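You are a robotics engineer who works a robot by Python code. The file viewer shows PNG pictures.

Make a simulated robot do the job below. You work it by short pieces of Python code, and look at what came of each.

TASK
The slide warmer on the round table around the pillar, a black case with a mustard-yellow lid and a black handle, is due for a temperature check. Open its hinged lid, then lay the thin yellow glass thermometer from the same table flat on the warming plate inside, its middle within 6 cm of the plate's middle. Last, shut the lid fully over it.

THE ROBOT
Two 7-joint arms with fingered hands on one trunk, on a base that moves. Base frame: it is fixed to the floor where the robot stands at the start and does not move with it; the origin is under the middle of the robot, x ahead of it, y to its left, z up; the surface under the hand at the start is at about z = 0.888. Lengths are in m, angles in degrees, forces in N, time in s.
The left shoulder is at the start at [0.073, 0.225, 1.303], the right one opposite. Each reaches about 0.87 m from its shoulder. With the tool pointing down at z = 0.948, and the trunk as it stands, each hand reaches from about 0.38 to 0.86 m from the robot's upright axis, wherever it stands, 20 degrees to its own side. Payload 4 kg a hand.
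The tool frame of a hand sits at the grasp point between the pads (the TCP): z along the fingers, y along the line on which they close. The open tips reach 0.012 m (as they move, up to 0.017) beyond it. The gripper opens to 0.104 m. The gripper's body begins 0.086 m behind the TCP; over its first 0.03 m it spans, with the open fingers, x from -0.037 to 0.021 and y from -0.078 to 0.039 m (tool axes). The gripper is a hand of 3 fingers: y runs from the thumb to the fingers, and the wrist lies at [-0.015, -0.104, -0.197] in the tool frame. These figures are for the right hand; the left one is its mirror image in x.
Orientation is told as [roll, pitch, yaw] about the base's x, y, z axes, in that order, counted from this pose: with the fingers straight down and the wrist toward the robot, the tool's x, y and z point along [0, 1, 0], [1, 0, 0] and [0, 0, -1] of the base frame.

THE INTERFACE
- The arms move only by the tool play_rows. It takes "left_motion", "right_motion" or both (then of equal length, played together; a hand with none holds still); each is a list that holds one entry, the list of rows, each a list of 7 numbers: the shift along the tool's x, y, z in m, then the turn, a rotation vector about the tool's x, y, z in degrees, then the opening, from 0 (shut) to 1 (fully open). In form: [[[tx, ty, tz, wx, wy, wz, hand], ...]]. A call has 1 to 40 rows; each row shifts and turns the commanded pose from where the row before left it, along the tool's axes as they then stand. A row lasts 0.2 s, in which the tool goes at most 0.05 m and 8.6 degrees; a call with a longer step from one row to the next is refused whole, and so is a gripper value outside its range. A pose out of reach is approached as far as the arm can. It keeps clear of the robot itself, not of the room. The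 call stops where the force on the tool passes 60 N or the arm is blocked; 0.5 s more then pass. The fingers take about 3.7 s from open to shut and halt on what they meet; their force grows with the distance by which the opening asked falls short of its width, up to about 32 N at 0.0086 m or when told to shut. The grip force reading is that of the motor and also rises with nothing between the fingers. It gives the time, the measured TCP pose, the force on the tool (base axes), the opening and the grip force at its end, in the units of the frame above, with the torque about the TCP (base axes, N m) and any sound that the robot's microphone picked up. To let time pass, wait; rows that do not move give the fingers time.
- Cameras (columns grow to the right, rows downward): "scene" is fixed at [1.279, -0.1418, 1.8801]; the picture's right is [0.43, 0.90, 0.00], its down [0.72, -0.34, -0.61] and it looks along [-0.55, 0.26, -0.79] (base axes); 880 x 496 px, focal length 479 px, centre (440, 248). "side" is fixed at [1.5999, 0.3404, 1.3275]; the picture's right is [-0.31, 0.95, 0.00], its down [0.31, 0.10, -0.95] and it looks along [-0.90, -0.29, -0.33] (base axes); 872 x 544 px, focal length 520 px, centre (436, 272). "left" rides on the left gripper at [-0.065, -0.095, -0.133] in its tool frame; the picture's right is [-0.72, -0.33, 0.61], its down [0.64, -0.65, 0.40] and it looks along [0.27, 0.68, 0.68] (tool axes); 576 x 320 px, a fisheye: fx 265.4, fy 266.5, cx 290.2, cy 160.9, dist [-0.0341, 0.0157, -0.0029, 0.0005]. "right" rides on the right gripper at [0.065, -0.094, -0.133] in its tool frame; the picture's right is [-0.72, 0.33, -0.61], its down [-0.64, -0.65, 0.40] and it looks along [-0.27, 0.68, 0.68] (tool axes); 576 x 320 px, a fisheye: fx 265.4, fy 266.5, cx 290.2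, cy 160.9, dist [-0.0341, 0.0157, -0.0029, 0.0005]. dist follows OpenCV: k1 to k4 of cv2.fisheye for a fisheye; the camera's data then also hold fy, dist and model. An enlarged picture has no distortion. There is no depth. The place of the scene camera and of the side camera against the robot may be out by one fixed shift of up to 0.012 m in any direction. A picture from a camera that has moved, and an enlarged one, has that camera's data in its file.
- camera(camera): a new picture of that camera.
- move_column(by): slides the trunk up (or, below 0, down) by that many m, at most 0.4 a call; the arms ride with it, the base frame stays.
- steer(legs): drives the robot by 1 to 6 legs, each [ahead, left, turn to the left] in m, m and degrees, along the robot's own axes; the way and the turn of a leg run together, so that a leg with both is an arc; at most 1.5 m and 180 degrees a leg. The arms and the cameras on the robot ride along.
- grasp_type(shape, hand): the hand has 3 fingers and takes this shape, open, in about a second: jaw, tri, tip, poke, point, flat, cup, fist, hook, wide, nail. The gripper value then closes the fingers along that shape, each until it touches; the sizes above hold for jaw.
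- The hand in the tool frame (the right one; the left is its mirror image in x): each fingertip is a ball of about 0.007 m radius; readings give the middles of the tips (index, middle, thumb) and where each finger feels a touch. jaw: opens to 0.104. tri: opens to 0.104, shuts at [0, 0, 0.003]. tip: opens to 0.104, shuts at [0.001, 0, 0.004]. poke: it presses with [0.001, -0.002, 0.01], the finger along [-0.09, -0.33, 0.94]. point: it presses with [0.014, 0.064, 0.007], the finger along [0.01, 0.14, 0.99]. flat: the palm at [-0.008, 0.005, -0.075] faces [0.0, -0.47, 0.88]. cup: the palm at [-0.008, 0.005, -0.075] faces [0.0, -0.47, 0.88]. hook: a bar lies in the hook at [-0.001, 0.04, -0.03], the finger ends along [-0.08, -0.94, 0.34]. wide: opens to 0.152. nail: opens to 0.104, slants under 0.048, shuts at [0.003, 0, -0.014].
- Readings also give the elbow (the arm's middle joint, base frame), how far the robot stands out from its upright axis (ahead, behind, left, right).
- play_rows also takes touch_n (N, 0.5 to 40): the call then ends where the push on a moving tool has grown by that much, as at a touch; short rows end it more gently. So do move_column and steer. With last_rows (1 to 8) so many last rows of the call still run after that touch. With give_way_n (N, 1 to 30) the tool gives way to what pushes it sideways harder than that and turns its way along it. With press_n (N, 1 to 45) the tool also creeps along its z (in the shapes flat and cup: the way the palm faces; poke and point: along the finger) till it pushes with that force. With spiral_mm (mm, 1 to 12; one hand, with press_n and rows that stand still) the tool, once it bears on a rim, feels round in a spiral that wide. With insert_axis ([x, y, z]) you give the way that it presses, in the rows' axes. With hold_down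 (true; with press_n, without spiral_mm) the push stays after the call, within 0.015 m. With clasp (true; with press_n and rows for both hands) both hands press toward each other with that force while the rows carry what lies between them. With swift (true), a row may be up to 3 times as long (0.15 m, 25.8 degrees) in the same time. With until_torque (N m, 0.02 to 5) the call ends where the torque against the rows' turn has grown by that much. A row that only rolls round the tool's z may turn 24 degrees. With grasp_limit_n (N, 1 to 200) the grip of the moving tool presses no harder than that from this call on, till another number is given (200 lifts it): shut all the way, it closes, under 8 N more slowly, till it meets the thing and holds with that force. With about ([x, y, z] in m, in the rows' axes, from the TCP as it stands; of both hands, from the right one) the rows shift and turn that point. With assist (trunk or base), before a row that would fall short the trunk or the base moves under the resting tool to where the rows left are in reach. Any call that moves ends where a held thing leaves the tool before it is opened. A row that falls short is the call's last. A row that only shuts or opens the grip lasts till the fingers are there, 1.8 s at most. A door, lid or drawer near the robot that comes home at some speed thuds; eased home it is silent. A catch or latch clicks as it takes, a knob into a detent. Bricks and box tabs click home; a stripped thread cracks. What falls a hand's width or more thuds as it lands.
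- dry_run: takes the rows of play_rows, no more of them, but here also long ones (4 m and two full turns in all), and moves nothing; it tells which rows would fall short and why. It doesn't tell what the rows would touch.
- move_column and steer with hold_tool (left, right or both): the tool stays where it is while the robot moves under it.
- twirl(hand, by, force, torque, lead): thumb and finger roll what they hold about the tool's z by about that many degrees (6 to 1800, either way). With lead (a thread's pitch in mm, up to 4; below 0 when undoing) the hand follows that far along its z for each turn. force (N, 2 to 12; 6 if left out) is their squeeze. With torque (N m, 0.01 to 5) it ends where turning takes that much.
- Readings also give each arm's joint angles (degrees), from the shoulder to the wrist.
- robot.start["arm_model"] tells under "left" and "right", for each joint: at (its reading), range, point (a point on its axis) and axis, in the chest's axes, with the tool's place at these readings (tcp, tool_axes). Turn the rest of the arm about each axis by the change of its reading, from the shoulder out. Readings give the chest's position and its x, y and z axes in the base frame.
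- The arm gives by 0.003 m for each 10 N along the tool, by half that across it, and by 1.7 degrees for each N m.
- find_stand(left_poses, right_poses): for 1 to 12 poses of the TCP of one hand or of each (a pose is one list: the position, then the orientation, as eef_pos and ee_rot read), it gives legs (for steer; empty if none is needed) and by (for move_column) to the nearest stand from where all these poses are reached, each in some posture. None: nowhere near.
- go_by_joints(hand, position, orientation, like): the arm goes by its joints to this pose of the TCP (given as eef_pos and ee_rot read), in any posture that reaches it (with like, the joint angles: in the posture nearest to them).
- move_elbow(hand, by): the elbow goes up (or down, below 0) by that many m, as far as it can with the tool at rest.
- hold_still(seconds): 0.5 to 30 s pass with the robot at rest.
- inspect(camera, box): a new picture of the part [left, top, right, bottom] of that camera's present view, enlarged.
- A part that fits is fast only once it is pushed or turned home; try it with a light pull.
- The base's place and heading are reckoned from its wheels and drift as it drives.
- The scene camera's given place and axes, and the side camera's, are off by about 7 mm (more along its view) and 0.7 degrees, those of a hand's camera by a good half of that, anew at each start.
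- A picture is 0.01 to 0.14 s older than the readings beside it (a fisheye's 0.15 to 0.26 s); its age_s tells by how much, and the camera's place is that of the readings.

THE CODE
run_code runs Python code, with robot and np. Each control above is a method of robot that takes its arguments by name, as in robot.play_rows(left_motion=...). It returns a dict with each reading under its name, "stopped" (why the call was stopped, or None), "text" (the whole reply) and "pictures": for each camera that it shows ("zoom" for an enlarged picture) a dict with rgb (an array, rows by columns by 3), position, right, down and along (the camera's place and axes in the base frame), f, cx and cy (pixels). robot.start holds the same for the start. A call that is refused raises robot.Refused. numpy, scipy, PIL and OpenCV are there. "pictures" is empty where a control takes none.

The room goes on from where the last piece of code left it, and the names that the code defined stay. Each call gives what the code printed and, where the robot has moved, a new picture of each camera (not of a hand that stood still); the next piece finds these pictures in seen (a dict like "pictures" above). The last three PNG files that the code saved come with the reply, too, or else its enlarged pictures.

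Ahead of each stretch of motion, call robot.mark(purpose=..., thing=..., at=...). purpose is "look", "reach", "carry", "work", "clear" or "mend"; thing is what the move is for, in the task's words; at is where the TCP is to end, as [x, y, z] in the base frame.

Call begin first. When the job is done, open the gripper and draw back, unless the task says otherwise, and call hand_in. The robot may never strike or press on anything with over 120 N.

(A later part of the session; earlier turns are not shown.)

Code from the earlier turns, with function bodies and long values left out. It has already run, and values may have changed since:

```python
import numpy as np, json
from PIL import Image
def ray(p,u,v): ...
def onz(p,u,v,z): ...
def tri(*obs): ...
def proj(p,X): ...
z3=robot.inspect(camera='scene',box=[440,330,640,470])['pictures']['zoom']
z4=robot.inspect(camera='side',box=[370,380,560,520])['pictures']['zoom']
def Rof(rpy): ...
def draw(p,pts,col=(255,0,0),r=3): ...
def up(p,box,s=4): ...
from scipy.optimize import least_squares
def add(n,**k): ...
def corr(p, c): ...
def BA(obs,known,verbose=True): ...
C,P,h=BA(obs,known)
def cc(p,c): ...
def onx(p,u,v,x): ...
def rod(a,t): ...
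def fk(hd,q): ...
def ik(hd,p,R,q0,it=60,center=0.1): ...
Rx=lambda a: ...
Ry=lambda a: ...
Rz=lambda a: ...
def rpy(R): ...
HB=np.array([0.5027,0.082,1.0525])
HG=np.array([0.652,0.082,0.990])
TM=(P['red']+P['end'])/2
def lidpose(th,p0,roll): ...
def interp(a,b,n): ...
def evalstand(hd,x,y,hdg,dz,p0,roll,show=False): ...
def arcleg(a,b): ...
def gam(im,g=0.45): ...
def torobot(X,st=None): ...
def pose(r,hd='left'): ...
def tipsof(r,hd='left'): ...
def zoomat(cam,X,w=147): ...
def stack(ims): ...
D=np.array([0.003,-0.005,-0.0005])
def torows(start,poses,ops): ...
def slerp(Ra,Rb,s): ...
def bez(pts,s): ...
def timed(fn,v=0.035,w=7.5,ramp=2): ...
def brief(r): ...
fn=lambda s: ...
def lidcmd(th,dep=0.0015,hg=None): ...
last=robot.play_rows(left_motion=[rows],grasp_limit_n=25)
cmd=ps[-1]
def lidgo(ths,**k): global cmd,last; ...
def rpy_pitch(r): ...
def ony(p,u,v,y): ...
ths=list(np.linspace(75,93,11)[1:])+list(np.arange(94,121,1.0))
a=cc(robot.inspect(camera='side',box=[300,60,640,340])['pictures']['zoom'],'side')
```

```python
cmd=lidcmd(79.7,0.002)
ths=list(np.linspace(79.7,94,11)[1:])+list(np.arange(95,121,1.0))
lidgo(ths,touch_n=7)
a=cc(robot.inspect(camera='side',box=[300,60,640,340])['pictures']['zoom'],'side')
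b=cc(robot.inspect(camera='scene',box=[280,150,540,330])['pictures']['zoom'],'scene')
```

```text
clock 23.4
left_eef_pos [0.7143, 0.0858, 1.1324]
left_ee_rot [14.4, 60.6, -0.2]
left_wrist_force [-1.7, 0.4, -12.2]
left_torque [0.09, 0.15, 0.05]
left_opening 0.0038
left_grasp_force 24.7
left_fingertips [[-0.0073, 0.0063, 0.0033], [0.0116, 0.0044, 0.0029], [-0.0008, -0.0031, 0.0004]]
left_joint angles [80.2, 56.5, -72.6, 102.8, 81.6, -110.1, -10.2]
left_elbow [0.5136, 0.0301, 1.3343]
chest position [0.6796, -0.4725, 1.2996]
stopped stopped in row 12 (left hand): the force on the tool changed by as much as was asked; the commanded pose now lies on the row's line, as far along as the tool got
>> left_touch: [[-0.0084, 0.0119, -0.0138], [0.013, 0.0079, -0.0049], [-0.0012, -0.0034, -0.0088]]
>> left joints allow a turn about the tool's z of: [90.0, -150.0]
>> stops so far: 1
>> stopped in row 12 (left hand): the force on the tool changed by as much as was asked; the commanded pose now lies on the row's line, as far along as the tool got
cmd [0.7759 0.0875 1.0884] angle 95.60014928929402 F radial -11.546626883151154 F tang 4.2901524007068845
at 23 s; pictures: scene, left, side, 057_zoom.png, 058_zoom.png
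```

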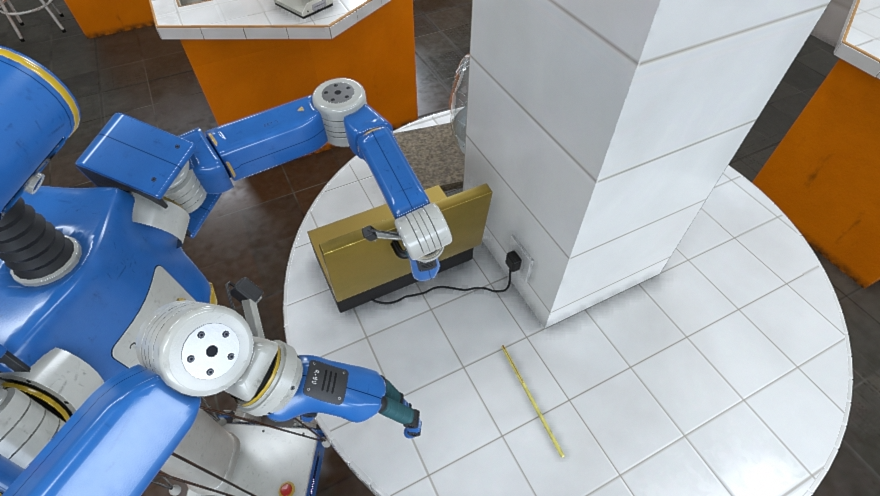

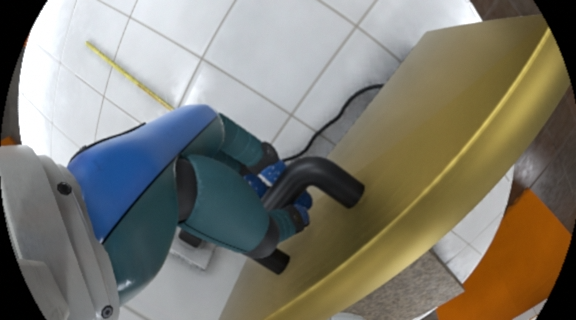

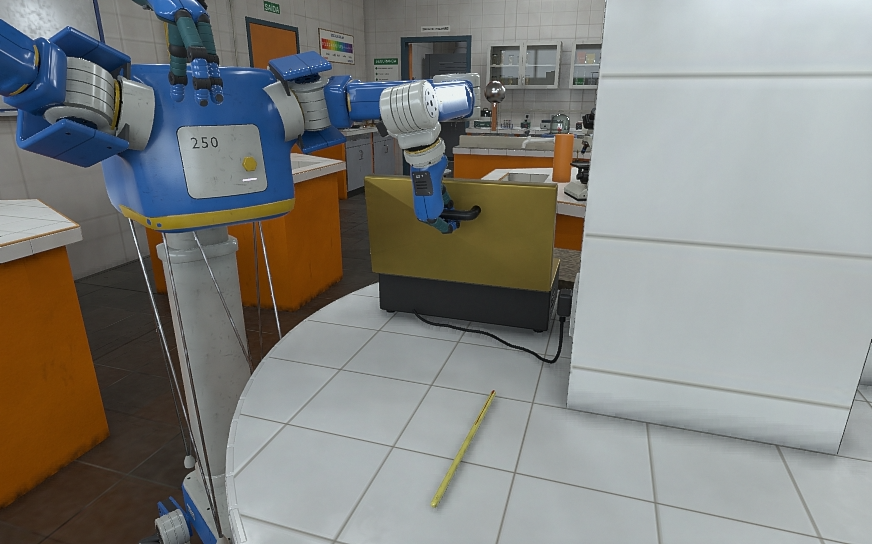

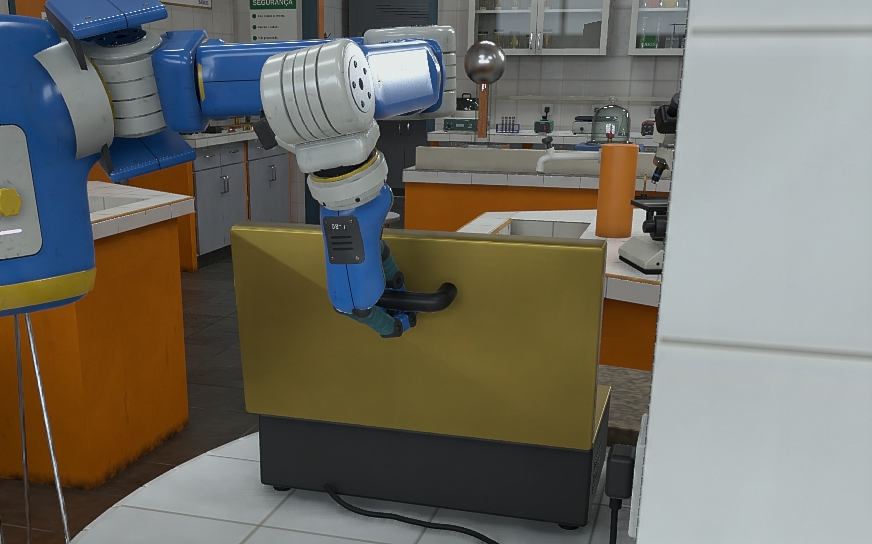

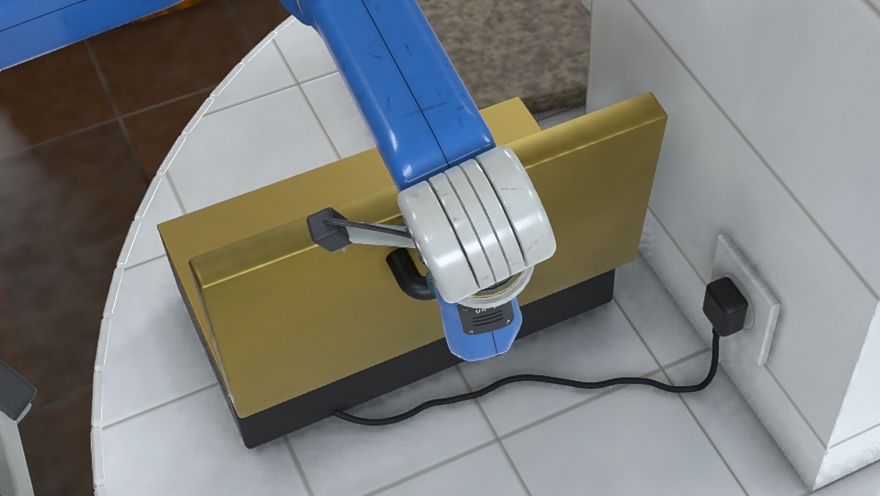

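```python
cs={'FR':((197,288),(231,229)),'FL':((667,116),(607,247)),'BR':((242,419),(247,412)),'BL':((636,259),(592,450))}
Q={}
for n,(u,v) in cs.items():
    Q[n],e=tri((b,*u),(a,*v));print(n,Q[n],e)
def f(x):
    hg=np.array([x[0],0,x[1]]);return np.ravel([hg+Ry(x[2])@(P[n]-hg)-Q[n] for n in Q])
s=least_squares(f,[0.652,0.99,100],x_scale=[.01,.01,1]);print(s.x,np.abs(s.fun).max())
HG2=np.array([s.x[0],0.082,s.x[1]]);thn=s.x[2]
bar=HG2+Ry(thn)@(HB-HG2);p,R=pose(last);print('bar',bar,'in tool',R.T@(bar-D-p), 'cmd approx',lidcmd(95.6,0.002)[0],p)
print('case corners',onz(b,157,225,0.9917),onz(b,519,97,0.9917))
```

```text
FR [ 0.6992 -0.0978  1.1874] [0.001, 0.001]
FL [0.7011 0.2632 1.1891] [0.0016, 0.0016]
BR [ 0.6819 -0.0956  0.993 ] [0.0002, 0.0002]
BL [0.6787 0.2631 0.9921] [0.0003, 0.0003]
[ 0.6549  0.9915 95.9474] 0.0030413427989349207
bar [0.7313 0.082  1.1366] in tool [ 0.0048  0.0028 -0.0137] cmd approx [0.7241 0.0875 1.132 ] [0.7143 0.0858 1.1324]
case corners [ 0.4566 -0.0981  0.9917] [0.4556 0.2596 0.9917]
at 23 s; pictures: none, as the robot has not moved
```

```python
HG2=np.array([0.6545,0.082,0.992])
p,R=pose(last)
tgt=(p+np.array([0.0005,0,-0.002]),R)
last=robot.play_rows(left_motion=[torows((p,R),[tgt],0.0)],grasp_limit_n=10);brief(last)
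def arcfrom(ps0,dths): return [(HG2-D+Ry(t)@(ps0[0]-(HG2-D)),Ry(t)@ps0[1]) for t in dths]
if np.linalg.norm(last['left_wrist_force'])<9:
    ps=arcfrom(tgt,np.arange(1,25,1.0))
    last=robot.play_rows(left_motion=[torows(tgt,ps,0.0)],touch_n=7);brief(last);print(rpy_pitch(last)+35)
a=cc(robot.inspect(camera='side',box=[300,60,640,340])['pictures']['zoom'],'side')
b=cc(robot.inspect(camera='scene',box=[280,150,540,330])['pictures']['zoom'],'scene')
```

```text
clock 24.2
left_eef_pos [0.7145, 0.0859, 1.1322]
left_ee_rot [14.7, 61.2, -0.3]
left_wrist_force [-2.3, -1.4, -10.4]
left_torque [0.1, 0.16, 0.03]
left_opening 0.0037
left_grasp_force 11.6
left_fingertips [[-0.0075, 0.0067, 0.004], [0.0116, 0.0044, 0.0029], [-0.0003, -0.0043, 0.0018]]
left_joint angles [81.0, 56.3, -74.4, 102.7, 81.8, -109.2, -10.2]
left_elbow [0.5142, 0.03, 1.3426]
chest position [0.6807, -0.4716, 1.3023]
stopped None
>> left_touch: [[-0.007, 0.0111, -0.0144], [0.012, 0.0078, -0.0048], [-0.0015, -0.0042, -0.0088]]
>> left joints allow a turn about the tool's z of: [90.0, -150.0]
>> stops so far: 1
at 24 s; pictures: scene, side, 061_zoom.png, 062_zoom.png
```

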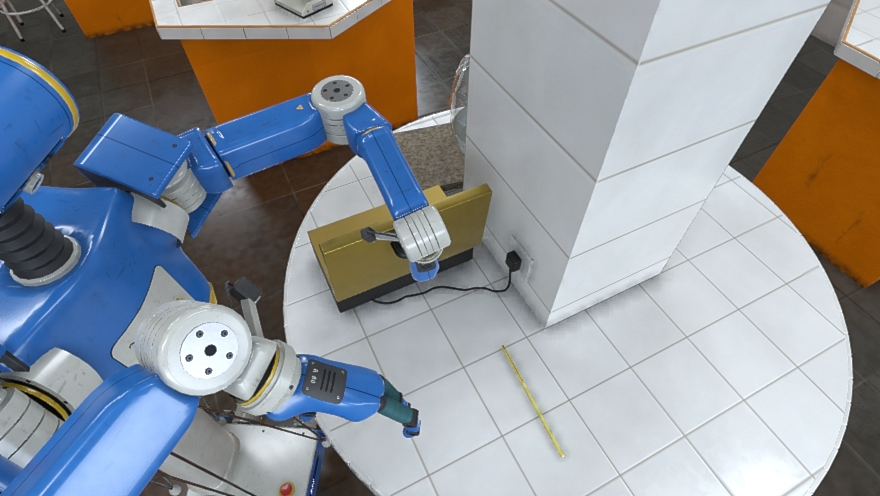

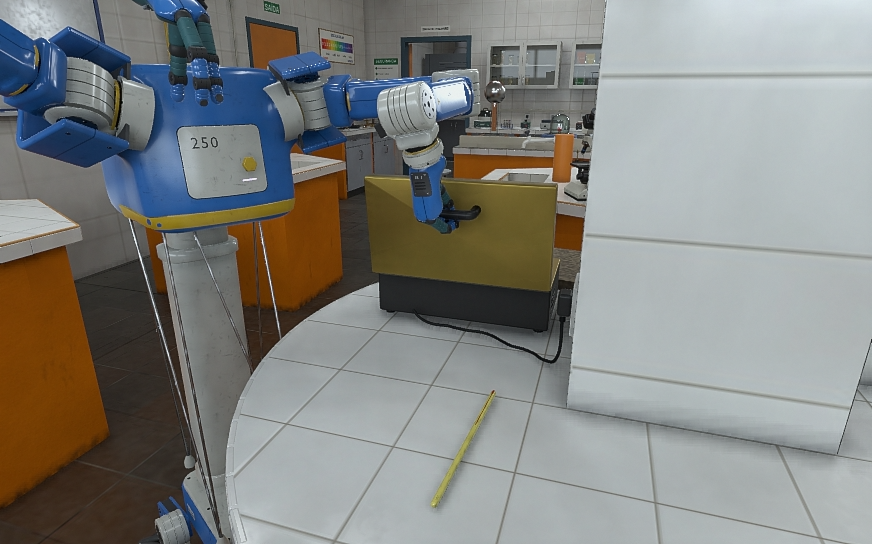

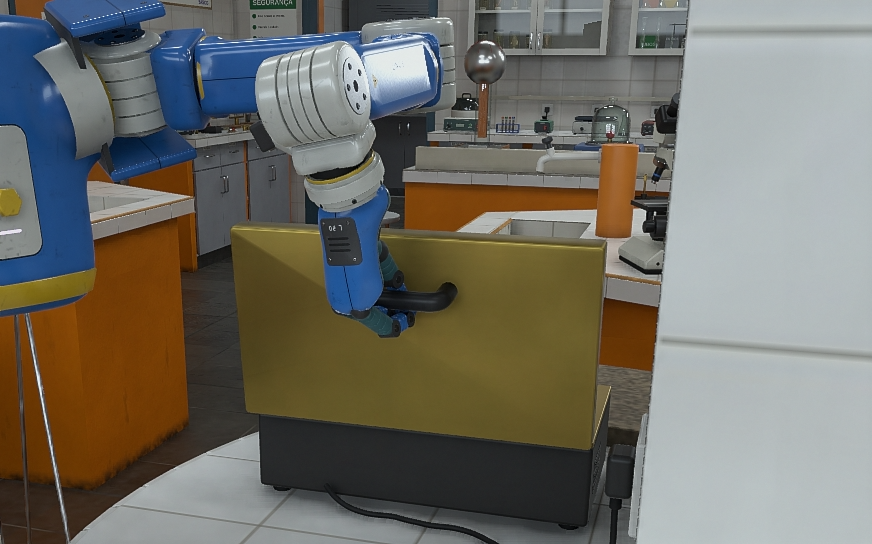

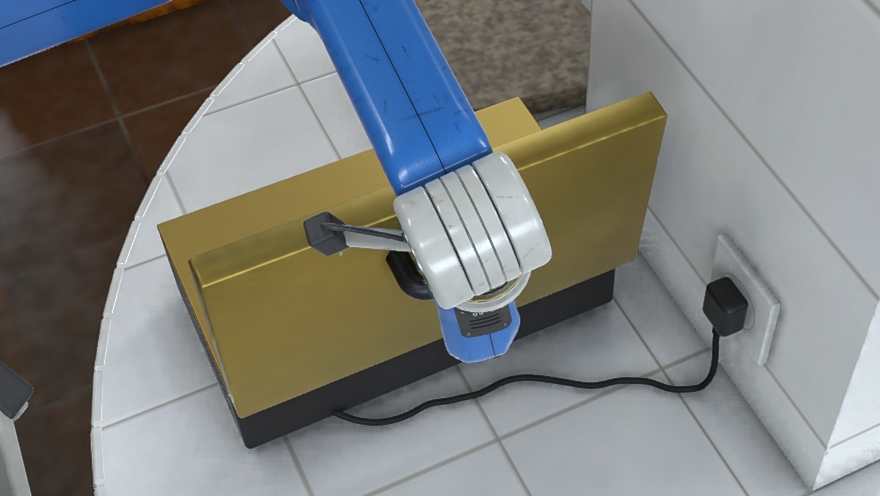

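```python
st=pose(last);hg=HG2-D
rad=(bar-HG2)/np.linalg.norm(bar-HG2)
ps=[(hg+Ry(t)@(st[0]-rad*0.004*min(1,t/4)-hg),Ry(t)@st[1]) for t in np.arange(1,25,1.0)]
rows=torows(st,ps,0.0);print(robot.dry_run(left_motion=[rows])['text'])
last=robot.play_rows(left_motion=[rows],touch_n=7);brief(last);print(rpy_pitch(last)+35)
a=cc(robot.inspect(camera='side',box=[300,60,640,340])['pictures']['zoom'],'side')
b=cc(robot.inspect(camera='scene',box=[280,150,540,330])['pictures']['zoom'],'scene')
```

```text
every row is in reach
left fingertips at the last pose, as now bent (base frame): [[0.759, 0.079, 1.086], [0.764, 0.096, 1.088], [0.762, 0.084, 1.098]]
clock 26.1
left_eef_pos [0.7249, 0.0855, 1.1251]
left_ee_rot [15.3, 66.7, 0.3]
left_wrist_force [-2.7, -1.0, -4.6]
left_torque [0.0, 0.07, -0.03]
left_opening 0.003
left_grasp_force 10.7
left_fingertips [[-0.0054, 0.0042, 0.003], [0.0106, 0.003, 0.0024], [0.0001, -0.0065, 0.0013]]
left_joint angles [88.4, 52.2, -86.2, 98.0, 85.8, -106.6, -9.9]
left_elbow [0.5441, 0.0279, 1.3639]
chest position [0.6812, -0.4743, 1.3033]
stopped stopped in row 7 (left hand): the force on the tool changed by as much as was asked; the commanded pose now lies on the row's line, as far along as the tool got
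>> left_touch: [[-0.0055, 0.0092, -0.0136], [0.0125, 0.0047, -0.0048], [0.0003, -0.0064, -0.0092]]
>> left joints allow a turn about the tool's z of: [80.0, -140.0]
>> stops so far: 1
>> stopped in row 7 (left hand): the force on the tool changed by as much as was asked; the commanded pose now lies on the row's line, as far along as the tool got
101.70028532516612
at 26 s; pictures: scene, left, side, 066_zoom.png, 067_zoom.png
```

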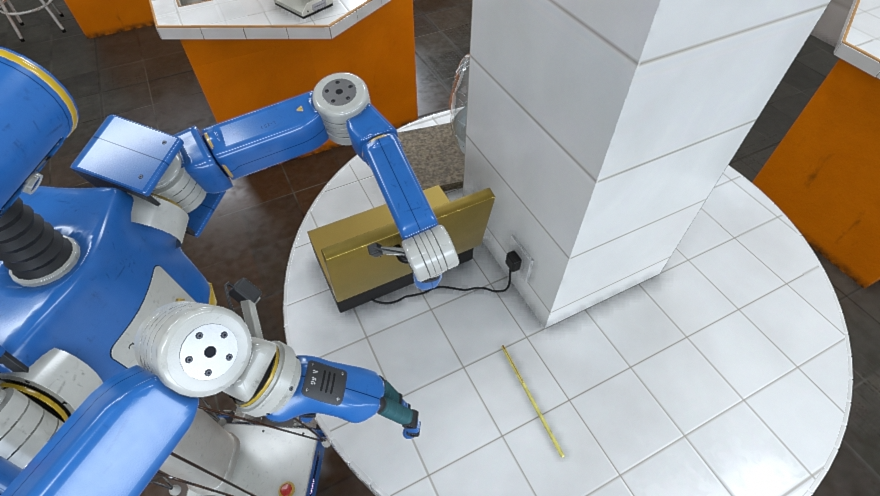

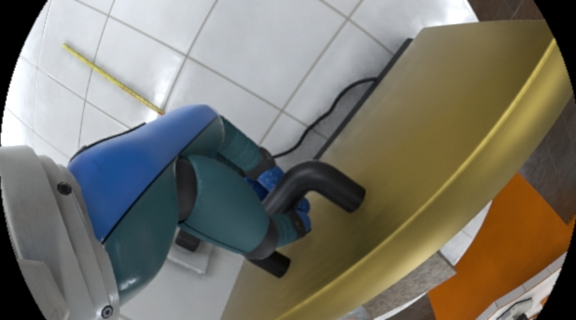

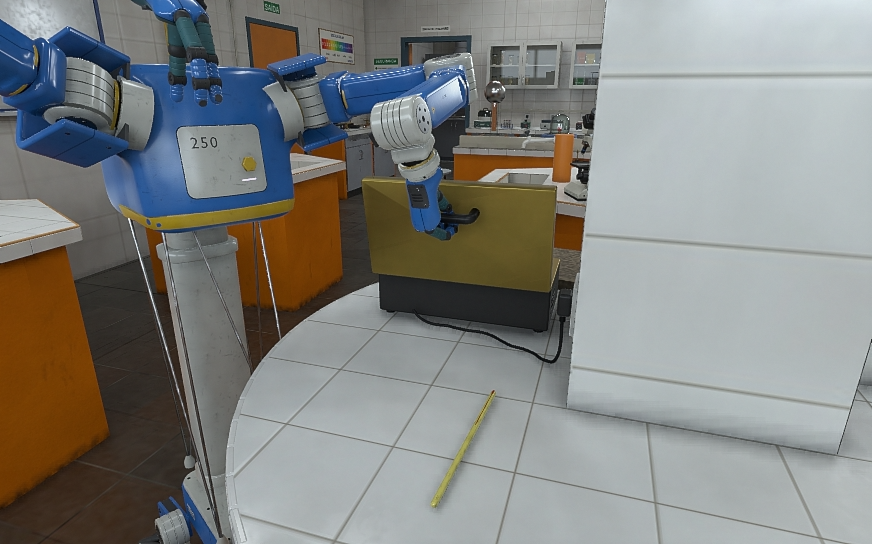

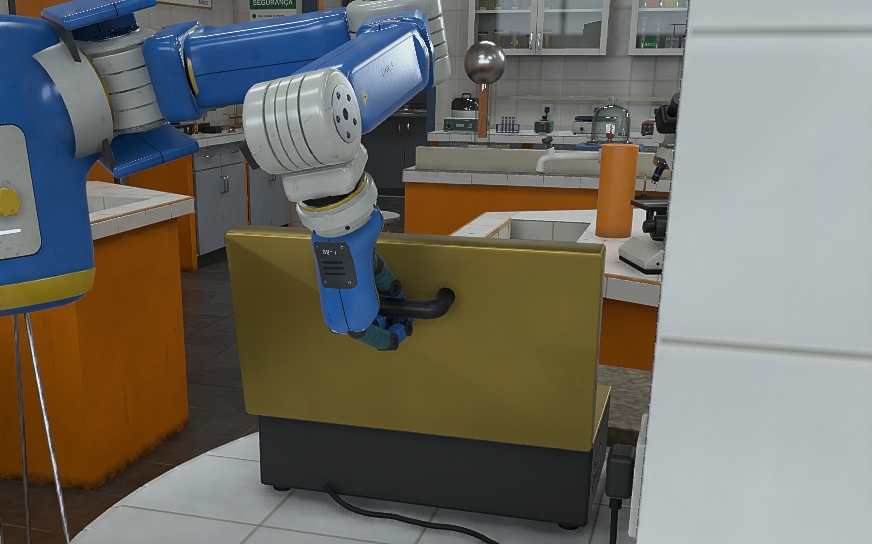

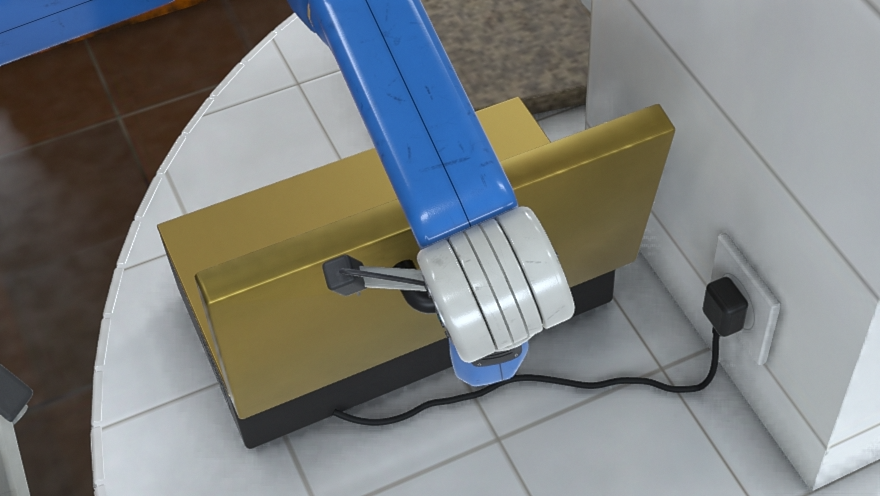

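```python
cs={'FR':((208,305),(226,234)),'FL':((675,129),(605,252)),'BR':((242,420),(247,413)),'BL':((636,260),(592,452))}
Q2={}
for n,(u,v) in cs.items():
    Q2[n],e=tri((b,*u),(a,*v));print(n,Q2[n],e)
def f(x):
    hg=np.array([x[0],0,x[1]]);return np.ravel([hg+Ry(x[2])@(P[n]-hg)-Q2[n] for n in Q2])
s=least_squares(f,[0.652,0.99,100],x_scale=[.01,.01,1]);print(s.x,np.abs(s.fun).max())
thn=s.x[2];hgx=np.array([s.x[0],0.082,s.x[1]])
bar=hgx+Ry(thn)@(HB-hgx);p,R=pose(last);print('bar',bar,'in tool',R.T@(bar-D-p))
rad=(bar-hgx)/np.linalg.norm(bar-hgx);tan=np.cross([0,1,0],rad);F=np.array(last['left_wrist_force']);T=np.array(last['left_torque'])
print('rad',F@rad,'tan',F@tan,'torque about hinge',(np.cross(p+D-hgx,F)+T)[1])
```

```text
FR [ 0.7143 -0.0957  1.185 ] [0.0007, 0.0007]
FL [0.7134 0.2629 1.1868] [0.0015, 0.0015]
BR [ 0.6819 -0.0958  0.9918] [0.0004, 0.0004]
BL [0.6784 0.2634 0.99  ] [0.0001, 0.0001]
[ 0.6552  0.9919 99.975 ] 0.002797821511333176
bar [0.7413 0.082  1.1316] in tool [ 0.0054 -0.0012 -0.0141]
rad -5.332634916307038 tan 0.11403880647845745 torque about hinge 0.04627298812158692
at 26 s; pictures: none, as the robot has not moved
```

```python
st=pose(last)
rows=[[0,0,-0.002,0,0,0,0.12],[0,0,-0.001,0,0,0,0.2],[0,0,-0.002,0,0,0,0.27],[0,0,-0.003,0,0,0,0.32],[0,0,-0.005,0,0,0,0.36],[0,0,-0.008,0,0,0,0.38],[0,0,-0.011,0,0,0,0.4],[0,0,-0.014,0,0,0,0.45],[0,0,-0.015,0,0,0,0.5],[0,0,-0.009,0,0,0,0.55]]
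print(robot.dry_run(left_motion=[rows])['text'])
robot.mark(purpose='clear',thing='handle of the slide warmer lid',at=[float(v) for v in st[0]-0.07*st[1][:,2]])
last=robot.play_rows(left_motion=[rows]);brief(last)
a=cc(robot.inspect(camera='side',box=[300,60,640,340])['pictures']['zoom'],'side')
b=cc(robot.inspect(camera='scene',box=[280,150,540,330])['pictures']['zoom'],'scene')
print(last['robot x, y, heading'])
```

```text
every row is in reach
left fingertips at the last pose, as now bent (base frame): [[0.784, 0.063, 1.146], [0.787, 0.078, 1.149], [0.782, 0.067, 1.157]]
clock 28.6
left_eef_pos [0.7884, 0.064, 1.151]
left_ee_rot [15.4, 66.7, 0.4]
left_wrist_force [0.0, 0.6, 0.1]
left_torque [0.0, -0.02, 0.01]
left_opening 0.0556
left_grasp_force 0.0
left_fingertips [[-0.006, 0.0351, 0.0048], [0.0103, 0.0358, 0.004], [-0.0003, -0.0368, 0.0029]]
left_joint angles [100.0, 42.0, -95.2, 88.9, 96.0, -102.8, -8.8]
left_elbow [0.6111, 0.0141, 1.407]
chest position [0.6815, -0.4756, 1.3038]
stopped None
>> left joints allow a turn about the tool's z of: [70.0, -130.0]
>> stops so far: 1
[0.6792, -0.4781, 59.5]
at 29 s; pictures: scene, left, side, 071_zoom.png, 072_zoom.png
```

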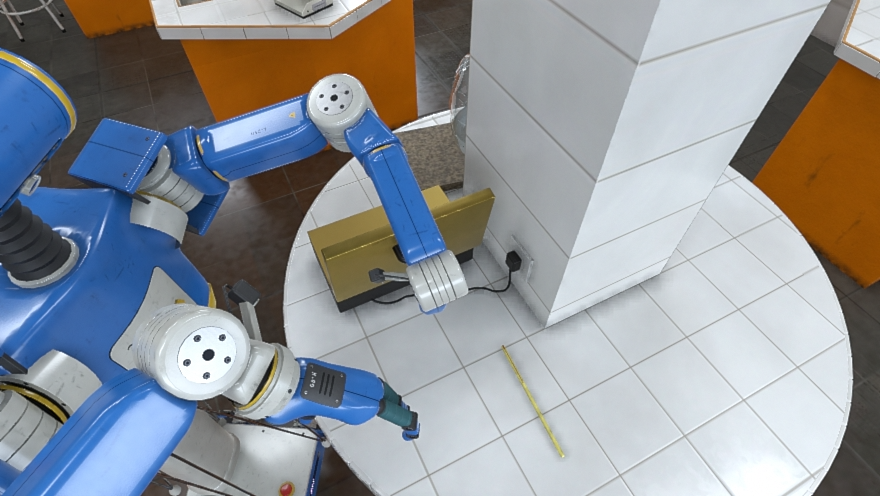

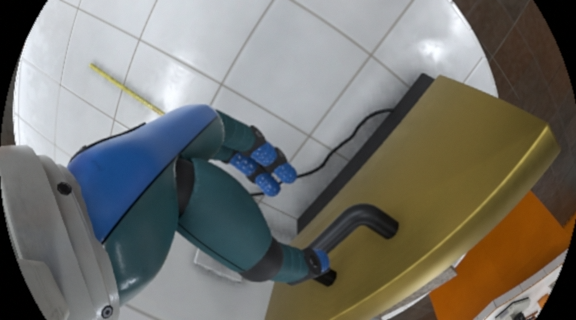

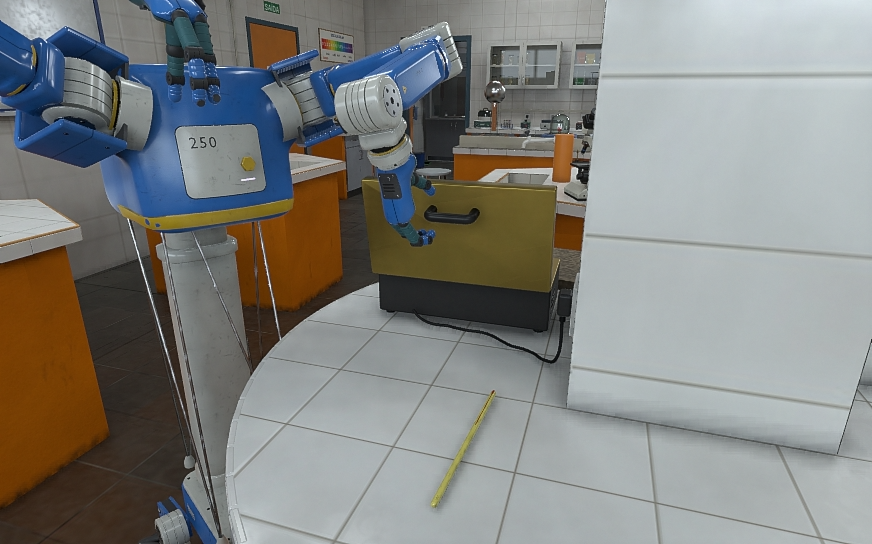

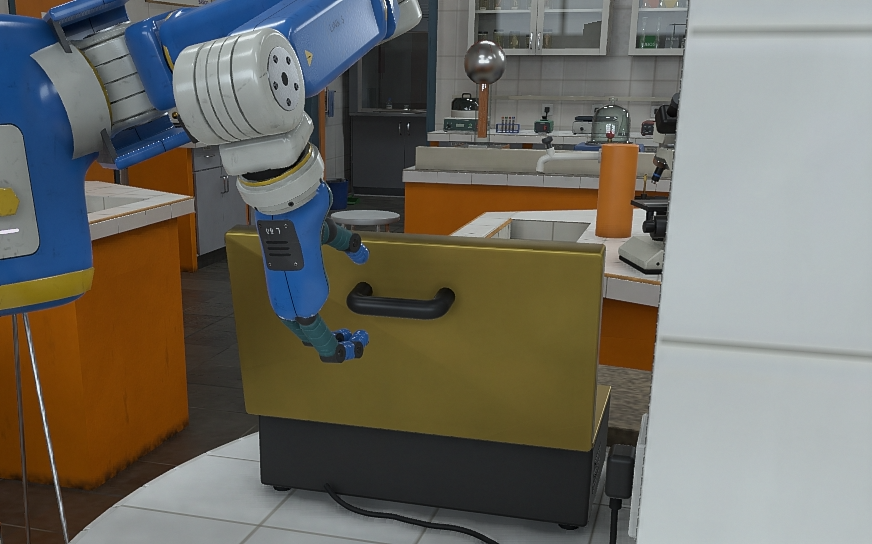

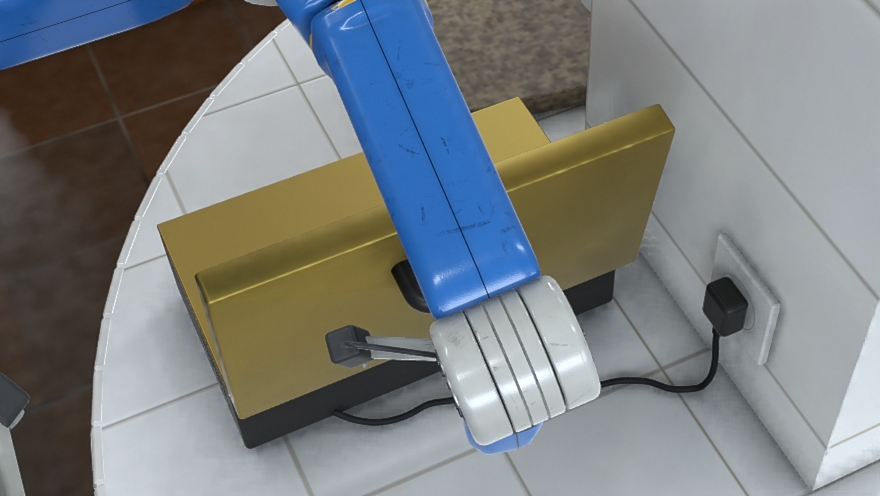

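```python
A1=list(last['robot x, y, heading']);BAR_OPEN=bar.copy();HG3=hgx.copy()
def simpath(stand,q,keys,dz=0,n=8,center=0.05):
    B=Rz(stand[2]);o=np.array([stand[0],stand[1],1.3019+dz]);q=np.array(q,float)
    t,R,_,_=fk('left',q);cur_=(o+B@t,B@R);print('start',cur_[0],rpy(cur_[1]))
    for k in keys:
        for p,R in interp(cur_,k,n):
            q,err,mg,pts=ik('left',B.T@(p-o),B.T@R,q,it=14,center=center)
        cur_=k;print(k[0],np.round(q),round(err,4),round(mg),'elbow',o+B@pts[3],'wrist',o+B@pts[5])
for Bst in([1.2,-0.51,100],[1.17,-0.51,95]):
    print(arcleg(A1,Bst))
    simpath(Bst,last['left_joint angles'],[(TM+[0,0,0.08],Rof([0,0,86.5])),(TM+[0,0,-0.018],Rof([0,0,86.5]))])
```

```text
[0.06257675428806041, -0.5291116149986148, 40.5]
start [ 0.9325 -0.0307  1.1529] [15.8324 66.528  41.3528]
[1.0215 0.198  0.9733] [ 77.  32. -87.  63.  63. -43.  49.] 0.0 55 elbow [ 0.8451 -0.1688  1.2698] wrist [1.0001 0.0947 1.1706]
[1.0215 0.198  0.8753] [ 67.  22. -83.  48.  57. -36.  43.] 0.0 45 elbow [ 0.8814 -0.1756  1.1997] wrist [1.0001 0.0947 1.0725]
[0.07845378732916254, -0.49359581337987285, 35.5]
start [ 0.9453 -0.0092  1.1529] [15.8324 66.528  36.3528]
[1.0215 0.198  0.9733] [ 77.  37. -88.  70.  58. -45.  57.] 0.0 59 elbow [ 0.8184 -0.1487  1.2759] wrist [1.0001 0.0947 1.1706]
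[1.0215 0.198  0.8753] [ 66.  28. -84.  56.  50. -39.  54.] 0.0 51 elbow [ 0.8484 -0.1563  1.2041] wrist [1.0001 0.0947 1.0726]
at 29 s; pictures: none, as the robot has not moved
```

```python
legB=arcleg(A1,[1.19,-0.51,97]);print(legB)
robot.mark(purpose='reach',thing='thin yellow glass thermometer',at=[float(v) for v in TM])
last=robot.steer(legs=[legB]);brief(last);print(last['robot x, y, heading'])
if last['stopped'] is None:
    last=robot.grasp_type(shape='nail',hand='left');brief(last)
tl=tipsof(last)
q1=zoomat('scene',np.mean(tl,0));q2=zoomat('side',np.mean(tl,0),w=200)
Image.fromarray(draw(q1,tl)).save('a.png');Image.fromarray(draw(q2,tl)).save('b.png')
```

```text
[0.07410425450569014, -0.5157488681840787, 37.5]
clock 32.3
left_eef_pos [0.9483, -0.0104, 1.1498]
left_ee_rot [15.4, 66.8, 37.5]
left_wrist_force [-0.2, 0.4, 0.4]
left_torque [-0.03, 0.02, 0.01]
left_opening 0.0556
left_grasp_force 0.0
left_fingertips [[-0.006, 0.0351, 0.0048], [0.0103, 0.0358, 0.004], [-0.0003, -0.0368, 0.0029]]
left_joint angles [100.0, 41.9, -95.2, 89.0, 96.0, -102.8, -8.6]
left_elbow [0.8387, -0.1581, 1.406]
chest position [1.1884, -0.5053, 1.3039]
stopped None
>> stops so far: 1
[1.1872, -0.5112, 96.6]
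clock 33.2
left_eef_pos [0.9487, -0.0118, 1.1506]
left_ee_rot [15.3, 66.7, 37.4]
left_wrist_force [0.8, -0.1, 0.6]
left_torque [-0.02, 0.0, -0.02]
left_opening 0.0936
left_grasp_force 0.1
left_fingertips [[0.0004, 0.0575, 0.0026], [0.0094, -0.0038, -0.0463], [0.0006, -0.0577, 0.0015]]
left_joint angles [99.9, 42.0, -95.2, 89.1, 96.0, -102.8, -8.7]
left_elbow [0.8383, -0.16, 1.4081]
chest position [1.1861, -0.505, 1.3037]
stopped None
>> stops so far: 1
at 33 s; pictures: scene, right, left, side, a.png, b.png
```

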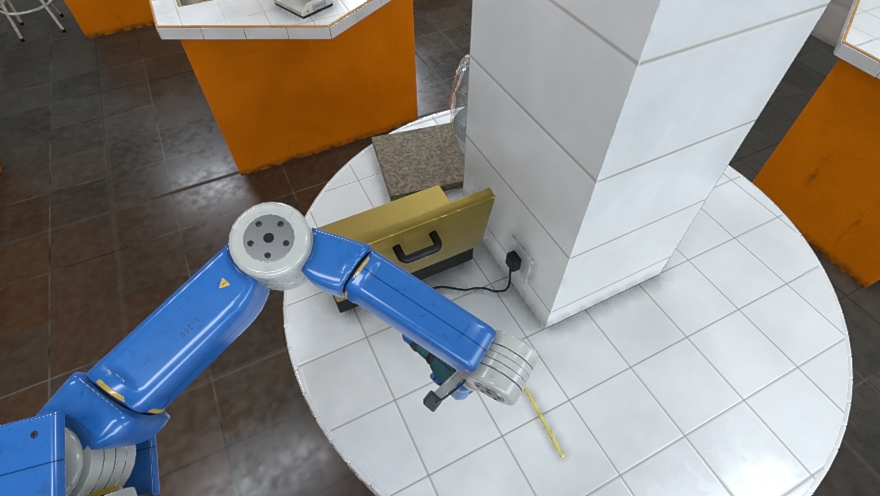

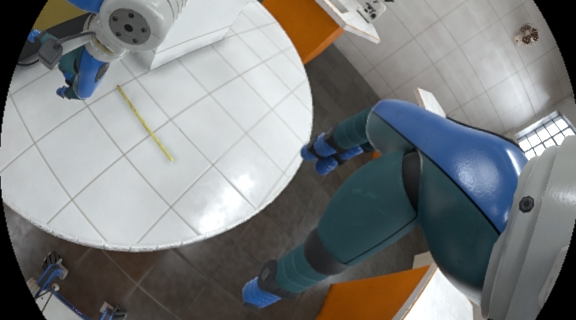

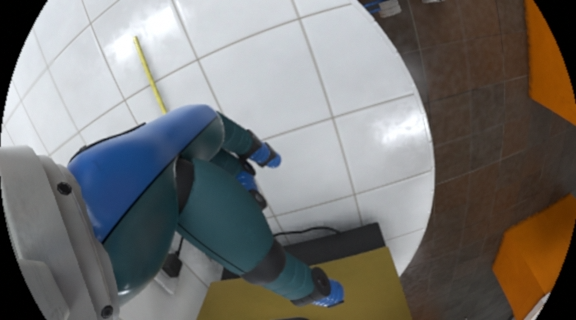

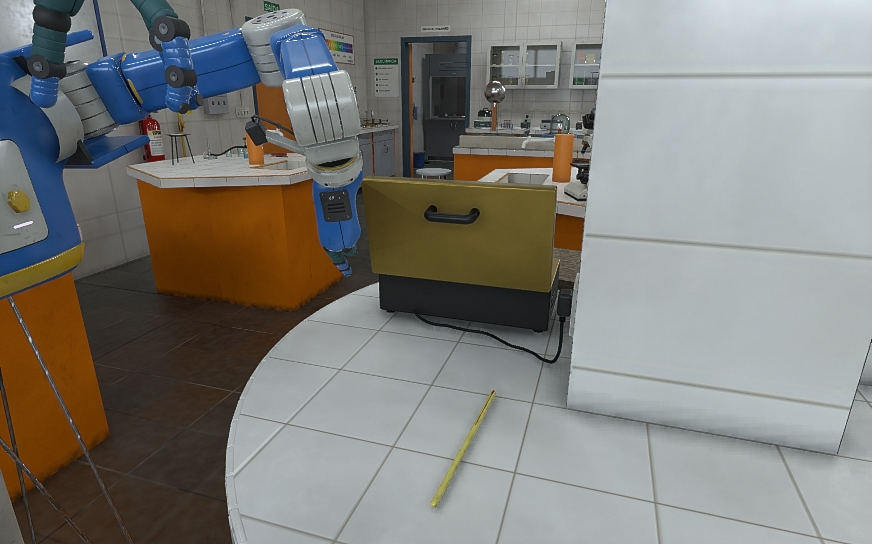

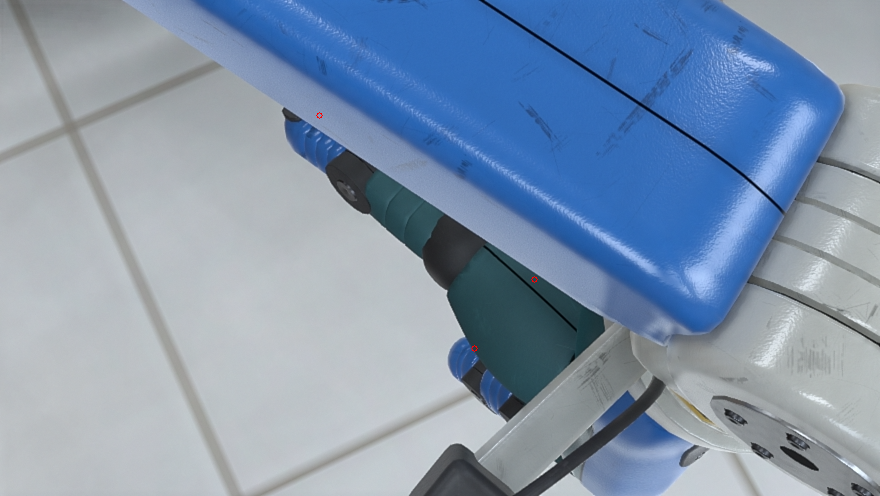

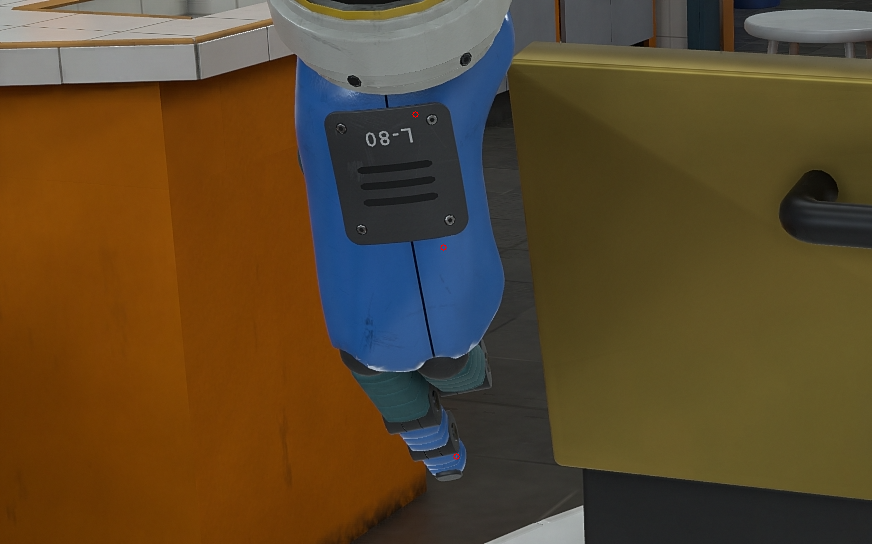

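```python
B1=list(last['robot x, y, heading'])
def rodfit(p,z,guess_a,guess_b,wid=25):
    im=p['rgb'].astype(float);m=((im[...,0]-im[...,2])>22)
    vv,uu=np.nonzero(m);A=proj(p,guess_a);Bq=proj(p,guess_b);d=(Bq-A)/np.linalg.norm(Bq-A);n=np.array([-d[1],d[0]])
    pp=np.c_[uu,vv]-A;k=(np.abs(pp@n)<wid)&(pp@d>-wid)&(pp@d<np.linalg.norm(Bq-A)+wid)
    X=np.array([onz(p,u,v,z) for u,v in zip(uu[k],vv[k])])[:,:2]
    c=X.mean(0);ax=np.linalg.svd(X-c,full_matrices=False)[2][0];ax*=np.sign(ax@(np.array(guess_b)-guess_a)[:2]);t=(X-c)@ax;w=(X-c)@[-ax[1],ax[0]]
    return c+ax*t.min(),c+ax*t.max(),c+ax*(t.min()+t.max())/2,np.degrees(np.arctan2(ax[1],ax[0])),t.max()-t.min(),np.percentile(w,99)-np.percentile(w,1)
print(rodfit(cc(z3,'scene'),h+0.004,P['red'],P['end']))
print(rodfit(cc(z4,'side'),h+0.004,P['red'],P['end']))
print(rodfit(cc(up(seen['right'],[90,60,220,190]),'right'),h+0.004,P['red'],P['end']))
```

```text
(array([0.8907, 0.2057]), array([1.1514, 0.1897]), array([1.0211, 0.1977]), np.float64(-3.518679433578275), np.float64(0.2612229836826807), np.float64(0.0088187458099585))
(array([0.8871, 0.2061]), array([1.1533, 0.1899]), array([1.0202, 0.198 ]), np.float64(-3.488413881496047), np.float64(0.2666581248387328), np.float64(0.008787436160769053))
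(array([0.8911, 0.2087]), array([1.1507, 0.19  ]), array([1.0209, 0.1993]), np.float64(-4.101857611703007), np.float64(0.26025220796803333), np.float64(0.011737110606103345))
at 33 s; pictures: none, as the robot has not moved
```

```python
TM=np.array([1.021,0.1978,h+0.004]);D=np.array([0.001,-0.003,0.0])
RP=Rof([0,0,86.5]);st=pose(last)
hov=TM-D+[0,0,0.025]-RP@np.array([-0.002,0,0])
fn=lambda s:(bez([st[0],hov+[0,0,0.13],hov],s),slerp(st[1],RP,min(1,s/0.8)))
ps,s=timed(fn,v=0.03,w=6.5);n=len(ps);rows=torows(st,ps,np.interp(np.arange(1,n+1),[0,n-2],[1,0.19]));print(n)
d=robot.dry_run(left_motion=[rows]);print(d['text'])
if d['text'].startswith('every row'):
    last=robot.play_rows(left_motion=[rows]);cmd=ps[-1];brief(last);print(cmd[0],rpy(cmd[1]))
    tl=[t+D for t in tipsof(last)]
    q1=zoomat('scene',TM+[0,0,0.02]);q2=zoomat('side',TM+[0,0,0.02])
    Image.fromarray(draw(q1,tl+[TM])).save('a.png');Image.fromarray(draw(q2,tl+[TM])).save('b.png')
    u=cc(up(robot.camera(camera='left')['pictures']['left'],[200,120,440,310],5),'left')
    ax=Rz(-3.5)@[1,0,0]
    Image.fromarray(draw(u,tipsof(last)+[TM-D+ax*k for k in(-0.13,-0.09,-0.06,-0.03,0,0.03,0.06,0.09,0.13)])).save('c.png')
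```

```text
18
every row is in reach
left fingertips at the last pose, as now bent (base frame): [[1.02, 0.259, 0.915], [1.007, 0.2, 0.965], [1.013, 0.142, 0.916]]
clock 38.1
left_eef_pos [1.0155, 0.2046, 0.9193]
left_ee_rot [0.2, -0.1, 86.4]
left_wrist_force [0.5, -0.4, -0.5]
left_torque [0.0, -0.01, 0.02]
left_opening 0.0207
left_grasp_force 0.1
left_fingertips [[-0.0029, 0.0169, -0.0145], [0.0088, -0.0039, -0.0469], [-0.0019, -0.0183, -0.0154]]
left_joint angles [73.4, 32.7, -90.2, 61.9, 57.7, -38.5, 54.5]
left_elbow [0.8397, -0.1532, 1.2474]
chest position [1.186, -0.5048, 1.3036]
stopped None
>> left joints allow a turn about the tool's z of: [10.0, -70.0]
>> stops so far: 1
[1.018  0.2009 0.9183] [ 0.   0.  86.5]
at 38 s; pictures: scene, left, side, a.png, b.png, c.png
```

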